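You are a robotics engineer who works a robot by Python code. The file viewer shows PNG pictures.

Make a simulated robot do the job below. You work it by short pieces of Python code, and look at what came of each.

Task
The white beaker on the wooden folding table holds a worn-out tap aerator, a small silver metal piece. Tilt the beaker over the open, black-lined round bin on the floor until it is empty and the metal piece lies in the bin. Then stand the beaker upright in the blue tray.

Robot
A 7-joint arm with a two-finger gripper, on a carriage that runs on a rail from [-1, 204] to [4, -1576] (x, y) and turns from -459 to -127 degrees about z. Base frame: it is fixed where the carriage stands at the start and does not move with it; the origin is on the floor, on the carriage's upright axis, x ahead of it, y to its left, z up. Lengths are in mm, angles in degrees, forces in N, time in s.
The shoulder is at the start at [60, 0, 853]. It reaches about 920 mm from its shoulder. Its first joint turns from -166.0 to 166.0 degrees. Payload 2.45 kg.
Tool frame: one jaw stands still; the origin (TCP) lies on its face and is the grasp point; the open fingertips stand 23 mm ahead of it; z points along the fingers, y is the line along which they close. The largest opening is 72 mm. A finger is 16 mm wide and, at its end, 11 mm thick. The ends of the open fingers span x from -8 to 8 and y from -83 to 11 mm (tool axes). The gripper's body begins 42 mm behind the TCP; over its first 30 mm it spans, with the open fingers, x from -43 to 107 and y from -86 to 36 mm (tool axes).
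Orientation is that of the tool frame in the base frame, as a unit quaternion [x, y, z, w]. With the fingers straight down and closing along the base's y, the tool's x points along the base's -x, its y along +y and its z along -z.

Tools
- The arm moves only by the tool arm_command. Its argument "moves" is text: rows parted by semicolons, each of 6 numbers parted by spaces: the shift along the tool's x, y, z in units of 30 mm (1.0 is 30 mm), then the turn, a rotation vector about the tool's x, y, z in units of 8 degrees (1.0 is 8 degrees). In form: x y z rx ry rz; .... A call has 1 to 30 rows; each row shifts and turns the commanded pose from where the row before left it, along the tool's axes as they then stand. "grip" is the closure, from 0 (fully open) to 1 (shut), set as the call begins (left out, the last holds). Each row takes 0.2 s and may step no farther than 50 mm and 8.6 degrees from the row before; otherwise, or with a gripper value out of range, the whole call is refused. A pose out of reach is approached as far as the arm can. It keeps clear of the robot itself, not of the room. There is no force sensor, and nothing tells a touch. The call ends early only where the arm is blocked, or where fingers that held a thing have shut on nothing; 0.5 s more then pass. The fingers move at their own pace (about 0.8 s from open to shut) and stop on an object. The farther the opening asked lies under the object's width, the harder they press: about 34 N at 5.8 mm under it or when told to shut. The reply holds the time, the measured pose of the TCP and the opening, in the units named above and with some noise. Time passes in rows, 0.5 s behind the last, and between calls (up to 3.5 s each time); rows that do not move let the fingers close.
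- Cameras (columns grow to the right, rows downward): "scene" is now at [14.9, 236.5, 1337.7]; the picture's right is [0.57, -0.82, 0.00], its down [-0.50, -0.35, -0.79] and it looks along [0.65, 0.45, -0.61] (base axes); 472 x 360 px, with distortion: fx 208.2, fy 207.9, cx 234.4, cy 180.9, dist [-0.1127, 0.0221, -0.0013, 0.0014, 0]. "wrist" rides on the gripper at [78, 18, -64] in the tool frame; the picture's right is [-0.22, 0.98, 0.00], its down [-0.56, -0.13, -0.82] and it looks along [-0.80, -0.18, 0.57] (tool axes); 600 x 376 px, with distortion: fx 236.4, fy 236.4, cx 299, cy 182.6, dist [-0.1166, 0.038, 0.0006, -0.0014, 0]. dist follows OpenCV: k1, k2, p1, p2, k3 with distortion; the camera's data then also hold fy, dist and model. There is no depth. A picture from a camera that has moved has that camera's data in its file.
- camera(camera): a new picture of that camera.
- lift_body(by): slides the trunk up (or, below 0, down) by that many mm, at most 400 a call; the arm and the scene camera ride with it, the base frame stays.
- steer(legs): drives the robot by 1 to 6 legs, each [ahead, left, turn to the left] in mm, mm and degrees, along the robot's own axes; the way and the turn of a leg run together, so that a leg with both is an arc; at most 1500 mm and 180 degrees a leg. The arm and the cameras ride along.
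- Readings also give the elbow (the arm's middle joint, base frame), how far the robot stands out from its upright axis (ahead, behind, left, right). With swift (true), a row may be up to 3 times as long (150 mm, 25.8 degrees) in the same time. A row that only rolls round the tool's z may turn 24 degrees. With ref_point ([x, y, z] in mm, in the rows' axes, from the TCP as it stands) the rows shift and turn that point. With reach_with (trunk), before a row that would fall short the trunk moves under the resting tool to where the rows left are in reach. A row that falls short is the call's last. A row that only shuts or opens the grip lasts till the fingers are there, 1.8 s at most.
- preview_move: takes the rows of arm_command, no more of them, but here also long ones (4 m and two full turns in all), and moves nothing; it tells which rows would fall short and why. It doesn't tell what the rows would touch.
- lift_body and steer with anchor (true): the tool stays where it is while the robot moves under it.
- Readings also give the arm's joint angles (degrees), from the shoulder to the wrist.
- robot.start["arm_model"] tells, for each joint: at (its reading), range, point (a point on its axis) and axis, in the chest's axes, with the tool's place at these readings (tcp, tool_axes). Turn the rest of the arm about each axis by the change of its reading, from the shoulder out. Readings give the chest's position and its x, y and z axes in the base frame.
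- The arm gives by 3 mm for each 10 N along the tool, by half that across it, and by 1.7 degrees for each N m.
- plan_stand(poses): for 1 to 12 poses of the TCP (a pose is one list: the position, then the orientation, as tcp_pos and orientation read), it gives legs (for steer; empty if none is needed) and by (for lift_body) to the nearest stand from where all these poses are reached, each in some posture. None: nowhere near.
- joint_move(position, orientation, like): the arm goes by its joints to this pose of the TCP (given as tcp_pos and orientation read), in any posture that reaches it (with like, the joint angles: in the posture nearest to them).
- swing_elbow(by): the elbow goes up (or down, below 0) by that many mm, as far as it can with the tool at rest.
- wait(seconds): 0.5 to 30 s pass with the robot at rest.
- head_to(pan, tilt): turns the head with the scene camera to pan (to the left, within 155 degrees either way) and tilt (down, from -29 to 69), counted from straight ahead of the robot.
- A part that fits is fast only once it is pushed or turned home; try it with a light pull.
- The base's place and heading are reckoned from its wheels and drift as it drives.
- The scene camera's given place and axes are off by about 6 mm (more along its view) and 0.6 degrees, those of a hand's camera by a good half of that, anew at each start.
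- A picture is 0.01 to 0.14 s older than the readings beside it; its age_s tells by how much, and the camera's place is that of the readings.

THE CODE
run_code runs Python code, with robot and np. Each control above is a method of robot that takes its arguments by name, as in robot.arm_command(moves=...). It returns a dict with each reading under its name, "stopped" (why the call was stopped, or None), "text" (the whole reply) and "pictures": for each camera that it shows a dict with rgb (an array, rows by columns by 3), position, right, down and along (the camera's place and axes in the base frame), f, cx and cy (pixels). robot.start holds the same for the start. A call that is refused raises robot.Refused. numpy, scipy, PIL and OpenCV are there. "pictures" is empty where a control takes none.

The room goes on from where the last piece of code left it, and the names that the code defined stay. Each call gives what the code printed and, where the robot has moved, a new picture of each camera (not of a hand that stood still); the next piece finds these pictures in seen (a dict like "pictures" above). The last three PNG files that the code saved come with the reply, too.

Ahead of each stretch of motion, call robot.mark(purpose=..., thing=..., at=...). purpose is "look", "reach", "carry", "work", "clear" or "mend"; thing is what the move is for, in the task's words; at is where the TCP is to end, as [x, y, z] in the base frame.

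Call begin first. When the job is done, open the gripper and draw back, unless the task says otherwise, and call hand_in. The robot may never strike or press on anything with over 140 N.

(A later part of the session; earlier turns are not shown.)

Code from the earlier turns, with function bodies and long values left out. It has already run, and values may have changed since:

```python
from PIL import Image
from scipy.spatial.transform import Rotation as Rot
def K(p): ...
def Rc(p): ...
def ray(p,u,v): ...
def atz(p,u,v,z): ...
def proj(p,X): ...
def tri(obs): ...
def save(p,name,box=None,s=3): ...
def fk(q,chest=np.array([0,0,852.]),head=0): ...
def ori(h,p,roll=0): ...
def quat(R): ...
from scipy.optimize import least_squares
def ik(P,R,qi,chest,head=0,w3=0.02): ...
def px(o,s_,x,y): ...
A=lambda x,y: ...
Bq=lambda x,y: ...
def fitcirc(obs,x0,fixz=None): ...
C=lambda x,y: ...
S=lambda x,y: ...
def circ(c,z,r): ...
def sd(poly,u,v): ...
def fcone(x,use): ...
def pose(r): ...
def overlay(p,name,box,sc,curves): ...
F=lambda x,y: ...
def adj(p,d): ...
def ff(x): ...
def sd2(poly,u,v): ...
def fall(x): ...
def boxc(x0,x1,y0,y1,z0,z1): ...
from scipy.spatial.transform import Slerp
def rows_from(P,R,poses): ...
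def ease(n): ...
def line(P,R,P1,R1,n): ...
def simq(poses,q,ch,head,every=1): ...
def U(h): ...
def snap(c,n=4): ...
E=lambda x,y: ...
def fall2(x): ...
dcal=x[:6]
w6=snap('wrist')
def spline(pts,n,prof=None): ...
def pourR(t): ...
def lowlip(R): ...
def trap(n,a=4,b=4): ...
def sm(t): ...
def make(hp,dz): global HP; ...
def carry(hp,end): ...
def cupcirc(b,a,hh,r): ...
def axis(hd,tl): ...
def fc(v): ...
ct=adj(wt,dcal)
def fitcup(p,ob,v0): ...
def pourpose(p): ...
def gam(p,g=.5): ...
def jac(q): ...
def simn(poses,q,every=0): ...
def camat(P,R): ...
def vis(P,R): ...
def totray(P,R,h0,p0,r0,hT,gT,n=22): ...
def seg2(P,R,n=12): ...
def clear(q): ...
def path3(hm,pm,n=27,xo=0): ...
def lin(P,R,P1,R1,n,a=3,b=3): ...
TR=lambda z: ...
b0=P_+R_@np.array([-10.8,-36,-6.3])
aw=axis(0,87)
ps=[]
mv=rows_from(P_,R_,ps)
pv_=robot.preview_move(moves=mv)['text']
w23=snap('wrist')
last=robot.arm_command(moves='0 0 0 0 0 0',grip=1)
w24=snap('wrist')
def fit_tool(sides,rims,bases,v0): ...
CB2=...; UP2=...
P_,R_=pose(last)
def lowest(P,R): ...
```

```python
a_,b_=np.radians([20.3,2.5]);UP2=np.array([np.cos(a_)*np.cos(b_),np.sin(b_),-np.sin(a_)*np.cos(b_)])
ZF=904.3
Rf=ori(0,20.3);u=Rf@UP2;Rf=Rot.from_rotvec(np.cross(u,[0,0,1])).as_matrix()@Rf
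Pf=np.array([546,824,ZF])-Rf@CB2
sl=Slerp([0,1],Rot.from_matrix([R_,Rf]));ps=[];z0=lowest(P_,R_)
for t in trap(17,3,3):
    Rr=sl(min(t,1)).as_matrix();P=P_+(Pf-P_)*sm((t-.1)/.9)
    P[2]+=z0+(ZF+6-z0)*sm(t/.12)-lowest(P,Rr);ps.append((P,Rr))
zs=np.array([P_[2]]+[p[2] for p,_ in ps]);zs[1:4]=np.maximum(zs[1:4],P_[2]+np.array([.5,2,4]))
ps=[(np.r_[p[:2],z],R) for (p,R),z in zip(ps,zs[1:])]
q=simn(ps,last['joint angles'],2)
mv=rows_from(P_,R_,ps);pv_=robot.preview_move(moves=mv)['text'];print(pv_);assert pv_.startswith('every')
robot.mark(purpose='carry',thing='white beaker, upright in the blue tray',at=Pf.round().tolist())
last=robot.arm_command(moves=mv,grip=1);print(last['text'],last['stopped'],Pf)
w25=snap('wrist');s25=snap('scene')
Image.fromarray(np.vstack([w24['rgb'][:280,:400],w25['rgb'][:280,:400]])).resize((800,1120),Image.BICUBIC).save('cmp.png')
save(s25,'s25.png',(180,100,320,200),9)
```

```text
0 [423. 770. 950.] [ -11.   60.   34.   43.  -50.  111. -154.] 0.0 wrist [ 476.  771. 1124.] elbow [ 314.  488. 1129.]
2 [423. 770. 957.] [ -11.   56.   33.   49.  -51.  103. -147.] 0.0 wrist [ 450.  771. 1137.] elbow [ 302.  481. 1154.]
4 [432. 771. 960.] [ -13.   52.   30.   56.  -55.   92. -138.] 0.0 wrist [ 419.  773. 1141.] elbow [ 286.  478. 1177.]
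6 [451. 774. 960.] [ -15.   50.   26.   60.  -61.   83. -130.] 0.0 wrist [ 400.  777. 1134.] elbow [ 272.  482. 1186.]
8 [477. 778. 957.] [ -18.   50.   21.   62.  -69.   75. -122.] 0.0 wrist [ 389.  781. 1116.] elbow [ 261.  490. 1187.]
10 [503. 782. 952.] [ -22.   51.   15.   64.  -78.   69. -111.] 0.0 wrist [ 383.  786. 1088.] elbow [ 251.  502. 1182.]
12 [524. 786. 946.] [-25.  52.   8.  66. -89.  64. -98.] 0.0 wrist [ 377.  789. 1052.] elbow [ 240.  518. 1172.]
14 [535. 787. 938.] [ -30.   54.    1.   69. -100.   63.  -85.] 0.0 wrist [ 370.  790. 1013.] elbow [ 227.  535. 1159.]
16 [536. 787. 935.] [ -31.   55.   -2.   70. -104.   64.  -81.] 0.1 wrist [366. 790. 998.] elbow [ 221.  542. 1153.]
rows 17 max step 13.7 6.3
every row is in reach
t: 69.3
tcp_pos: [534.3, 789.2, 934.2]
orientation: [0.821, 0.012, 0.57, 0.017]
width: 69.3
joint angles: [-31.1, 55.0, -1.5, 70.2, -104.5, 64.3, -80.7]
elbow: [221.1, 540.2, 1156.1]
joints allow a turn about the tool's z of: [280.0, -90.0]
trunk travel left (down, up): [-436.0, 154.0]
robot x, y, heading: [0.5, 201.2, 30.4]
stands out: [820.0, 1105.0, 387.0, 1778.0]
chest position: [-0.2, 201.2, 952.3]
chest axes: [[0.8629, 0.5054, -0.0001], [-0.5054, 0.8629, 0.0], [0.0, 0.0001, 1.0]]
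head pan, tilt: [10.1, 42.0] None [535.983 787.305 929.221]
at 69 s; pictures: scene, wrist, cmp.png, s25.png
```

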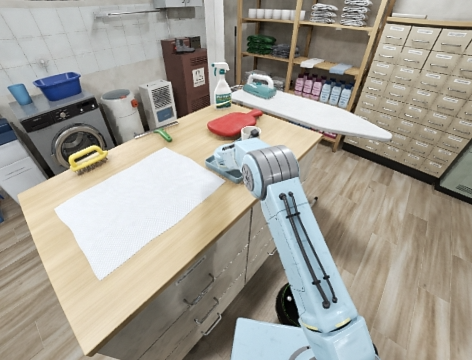

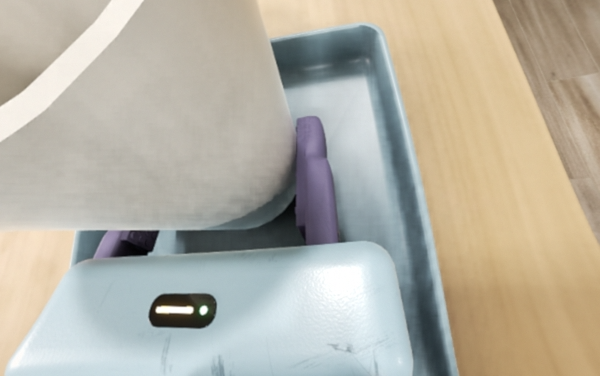

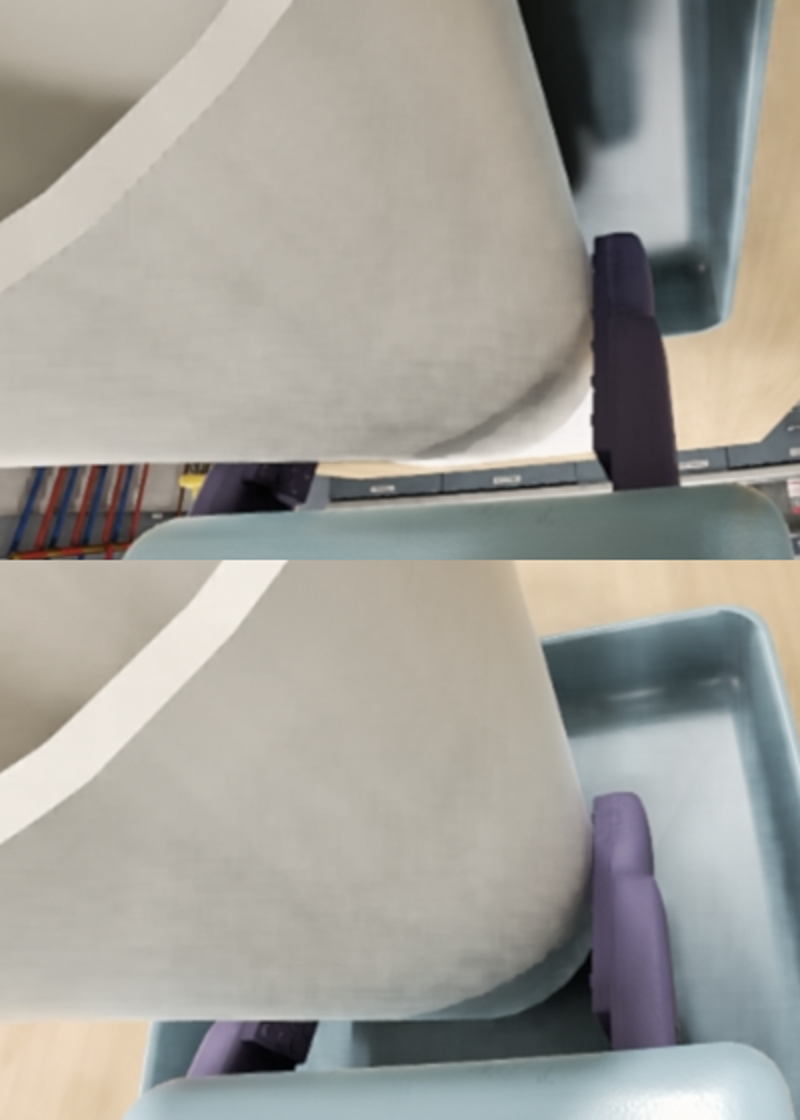

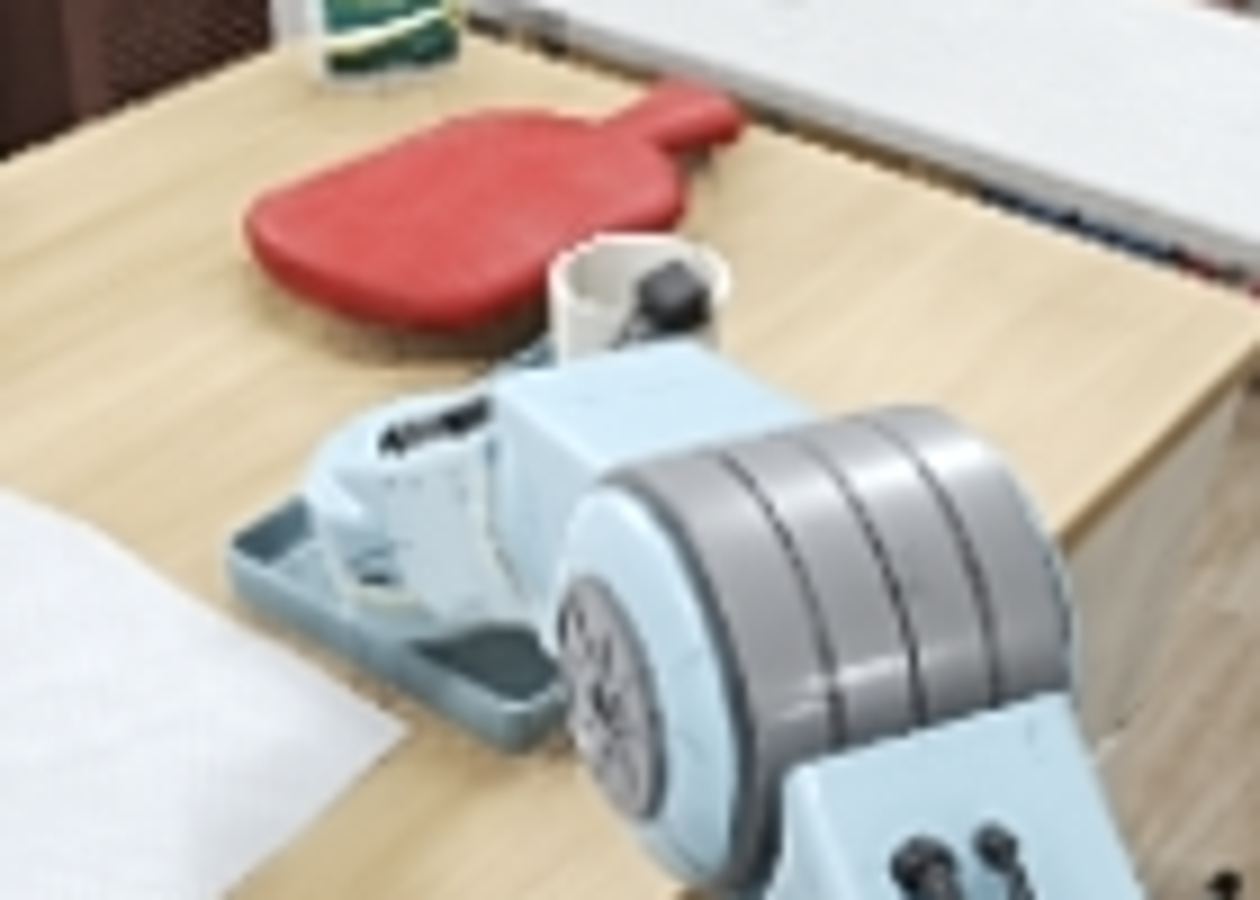

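```python
P_,R_=pose(last)
last=robot.arm_command(moves=rows_from(P_,R_,line(P_,R_,P_-[0,0,6],R_,3)),grip=1);print(last['tcp_pos'],last['orientation'],last['width'],last['stopped'])
w26=snap('wrist',1)
robot.mark(purpose='clear',thing='white beaker',at=[485,815,1130])
last=robot.arm_command(moves='0 0 0 0 0 0; 0 0.04 0 0 0 0',grip=0);print(last['text'])
w27=snap('wrist')
Image.fromarray(np.vstack([w26['rgb'][:280,:450],w27['rgb'][:280,:450]])).resize((900,1120),Image.BICUBIC).save('cmp.png')
```

```text
rows 3 max step 2.9 0.0
[535.6, 787.6, 931.1] [0.821, 0.01, 0.57, 0.017] 69.3 None
t: 70.8
tcp_pos: [534.5, 786.3, 929.3]
orientation: [0.82, 0.011, 0.572, 0.019]
width: 72.0
joint angles: [-31.4, 55.3, -1.9, 70.8, -105.1, 64.3, -79.5]
elbow: [218.8, 544.0, 1152.5]
joints allow a turn about the tool's z of: [280.0, -90.0]
trunk travel left (down, up): [-436.0, 154.0]
robot x, y, heading: [0.5, 201.3, 30.4]
stands out: [820.0, 1105.0, 387.0, 1778.0]
chest position: [-1.1, 201.3, 951.3]
chest axes: [[0.8629, 0.5054, 0.0], [-0.5054, 0.8629, 0.0], [0.0, 0.0, 1.0]]
head pan, tilt: [10.1, 42.0]
at 71 s; pictures: scene, wrist, cmp.png
```

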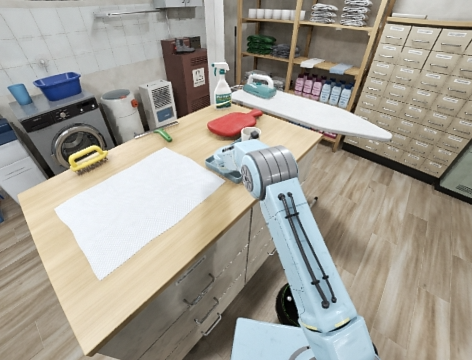

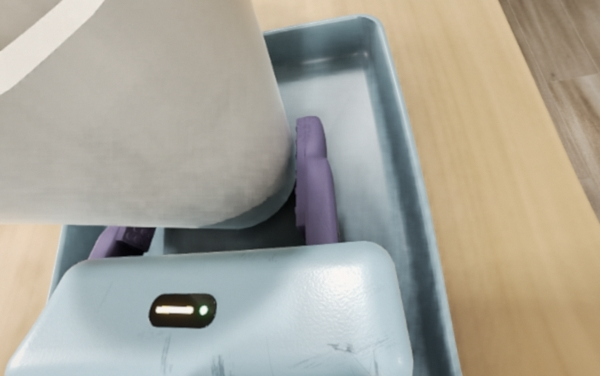

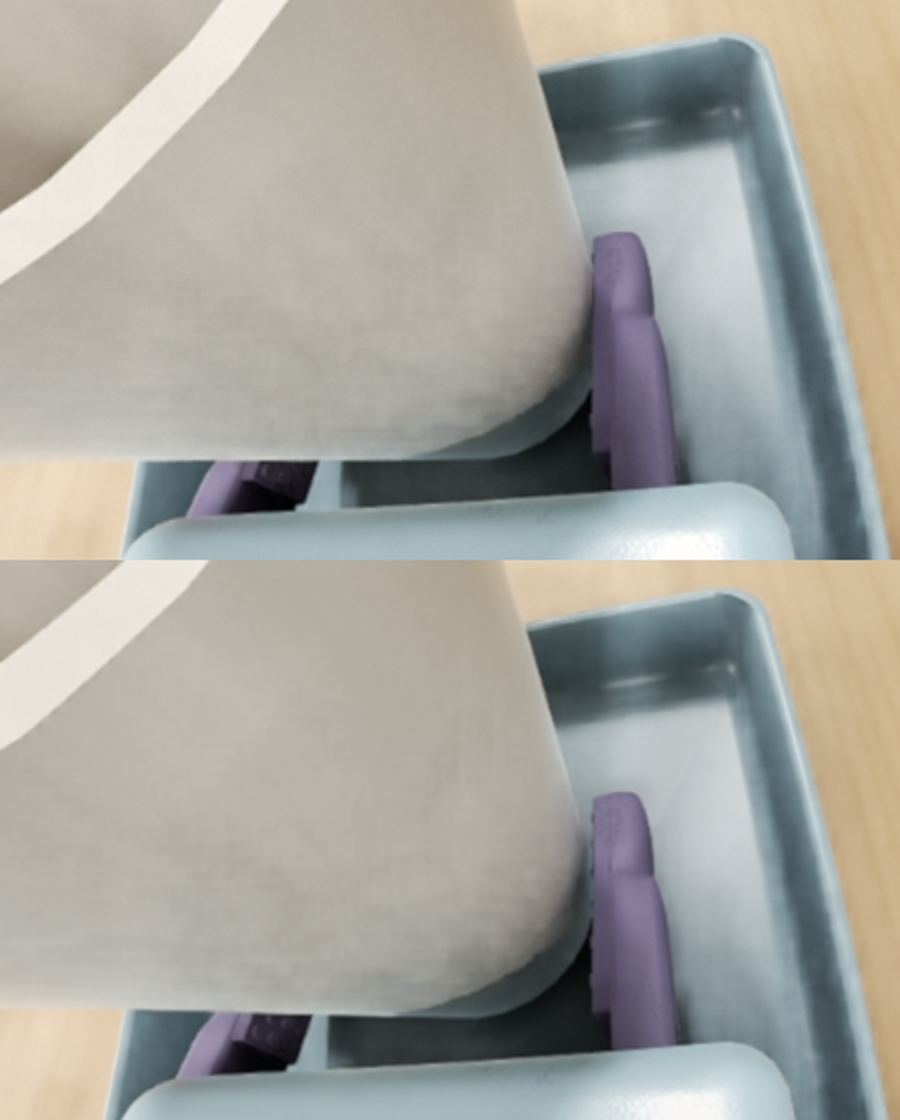

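```python
P_,R_=pose(last);TT=np.array([0,-36,23.]);T0_=P_+R_@TT
n=14;prof=np.cumsum(np.array([4,8,11,14,17,22,28,32,34,32,26,18,10,4.]));prof/=prof[-1]
X,f=spline([T0_,T0_+[-30,0,0],T0_+[-60,0,3],T0_+[-64,0,110],[497,840,1112]],n,prof)
sl=Slerp([0,1],Rot.from_matrix([R_,ori(0,52)]));ps=[(p-sl(min(t,1)).as_matrix()@TT,sl(min(t,1)).as_matrix()) for p,t in zip(X,f)]
print((X-T0_).round(1)[:7]);simn(ps,last['joint angles'],4)
mv=rows_from(P_,R_,ps);pv_=robot.preview_move(moves=mv)['text'];print(pv_);assert pv_.startswith('every')
robot.mark(purpose='clear',thing='white beaker',at=ps[-1][0].round().tolist())
last=robot.arm_command(moves=mv,grip=0);print(last['text'],last['stopped'])
w28=snap('wrist');s28=snap('scene')
overlay(adj(w28,dcal),'w28.png',(100,0,500,280),4,[TR(925),circ([546,824],1011,39.3)])
save(gam(s28,.8),'s28.png',s=3)
```

```text
[[ -3.6   0.    0. ]
 [-10.7   0.    0.1]
 [-20.6  -0.    0.7]
 [-32.8   0.    3.4]
 [-45.1   0.   12. ]
 [-53.7   0.   29.6]
 [-58.6   0.3  54.1]]
0 [531. 786. 929.] [ -31.   55.   -2.   71. -105.   64.  -80.] 0.0 wrist [361. 790. 994.] elbow [ 220.  543. 1154.]
4 [491. 786. 943.] [-32.  50.   2.  75. -99.  66. -84.] 0.1 wrist [ 328.  789. 1025.] elbow [ 206.  530. 1182.]
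8 [ 477.  791. 1048.] [ -27.   44.   11.   62.  -80.   75. -114.] 0.0 wrist [ 340.  792. 1167.] elbow [ 211.  496. 1217.]
12 [ 482.  803. 1127.] [ -28.   52.   11.   28.  -74.   99. -148.] 0.1 wrist [ 369.  803. 1269.] elbow [ 225.  527. 1172.]
13 [ 483.  804. 1130.] [ -28.   54.   11.   23.  -74.  102. -151.] 0.0 wrist [ 371.  804. 1273.] elbow [ 227.  533. 1162.]
rows 14 max step 31.5 4.2
every row is in reach
t: 74.1
tcp_pos: [481.6, 804.1, 1129.3]
orientation: [0.947, 0.004, 0.323, 0.001]
width: 72.0
joint angles: [-28.4, 53.5, 10.2, 23.9, -73.3, 101.9, -151.4]
elbow: [227.5, 532.9, 1163.9]
joints allow a turn about the tool's z of: [320.0, -20.0]
trunk travel left (down, up): [-436.0, 154.0]
robot x, y, heading: [0.5, 201.3, 30.4]
stands out: [780.0, 1105.0, 393.0, 1778.0]
chest position: [-0.9, 201.6, 951.2]
chest axes: [[0.8629, 0.5054, -0.0003], [-0.5054, 0.8629, -0.0002], [0.0002, 0.0003, 1.0]]
head pan, tilt: [10.1, 42.0] None
at 74 s; pictures: scene, wrist, w28.png, s28.png
```

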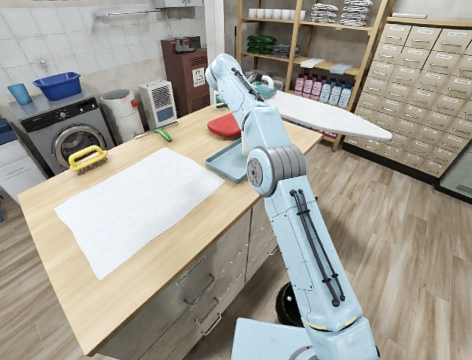

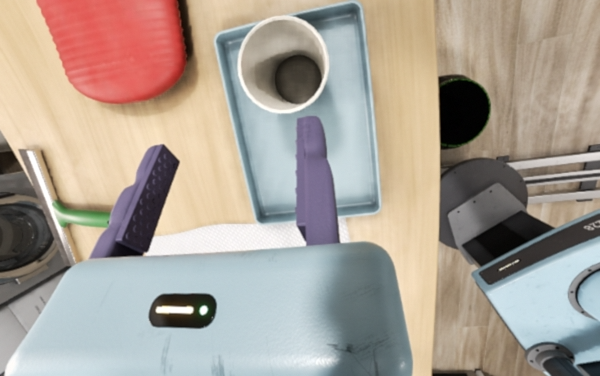

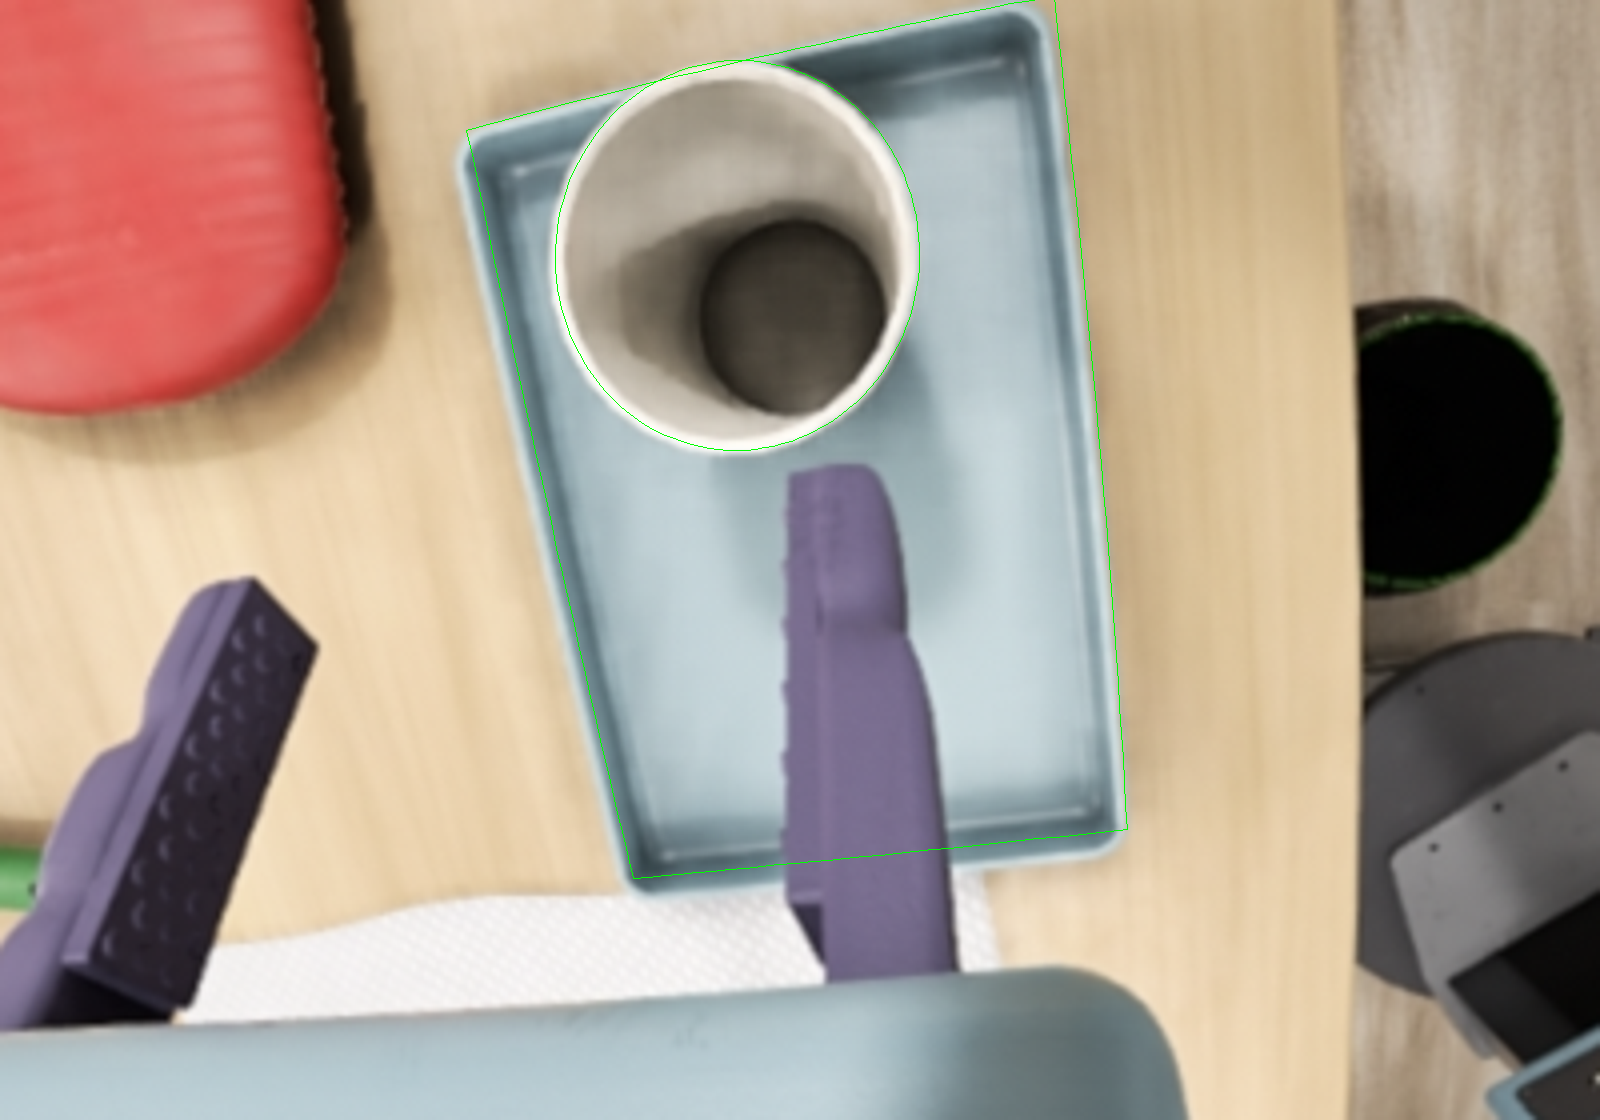

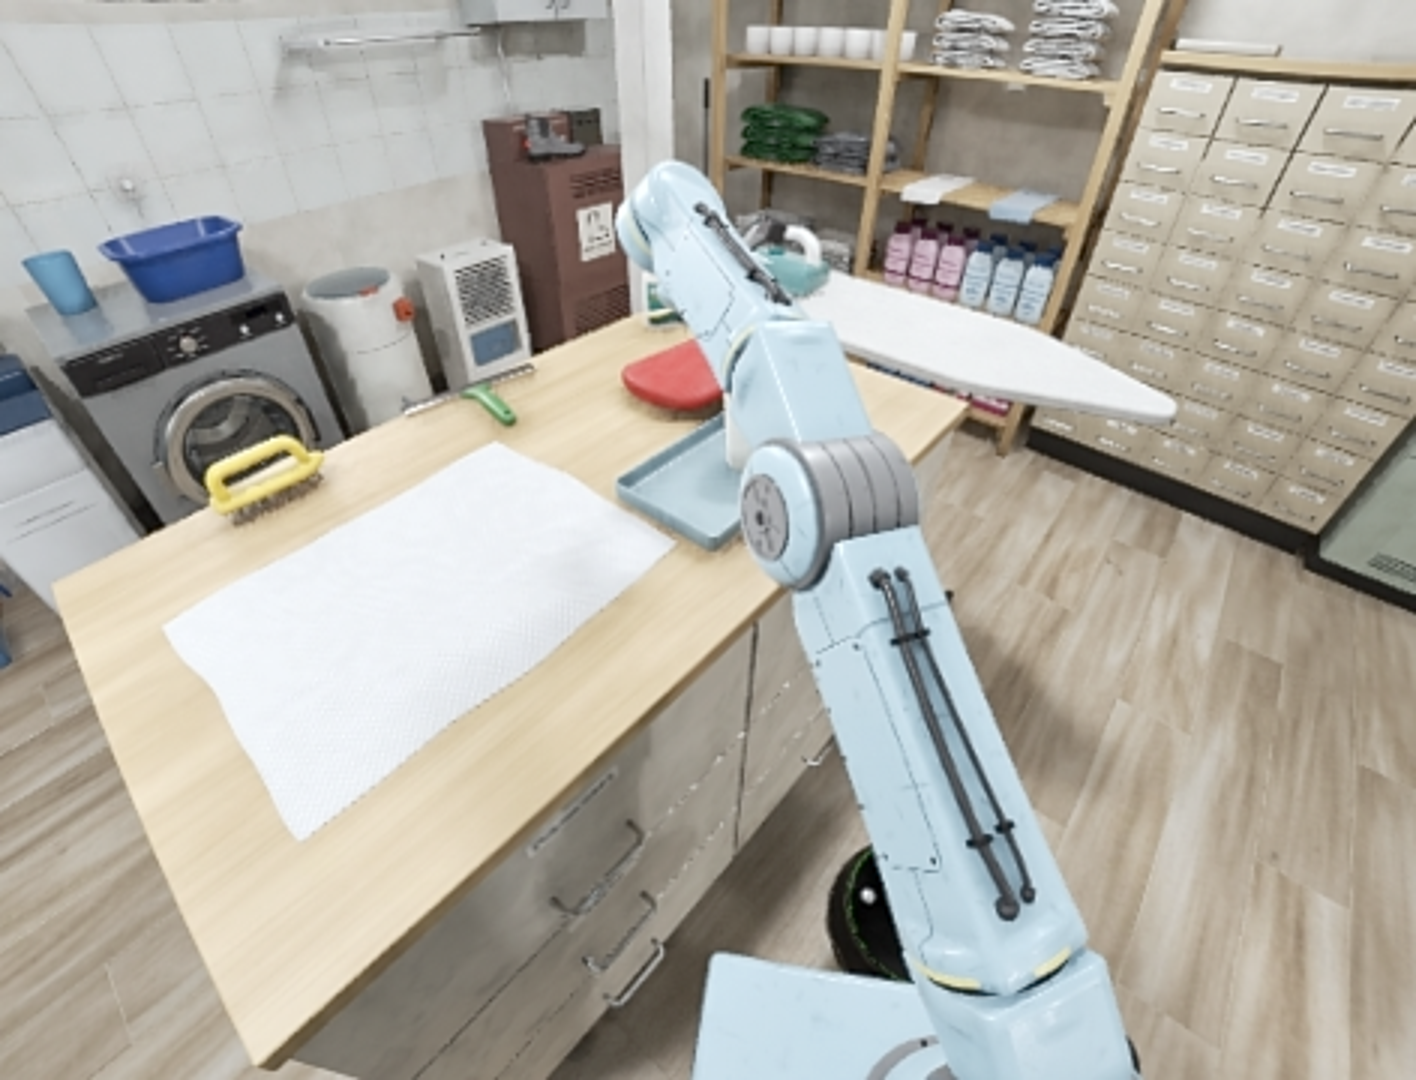

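Request:
hand_in()

```text
Handed in.
```

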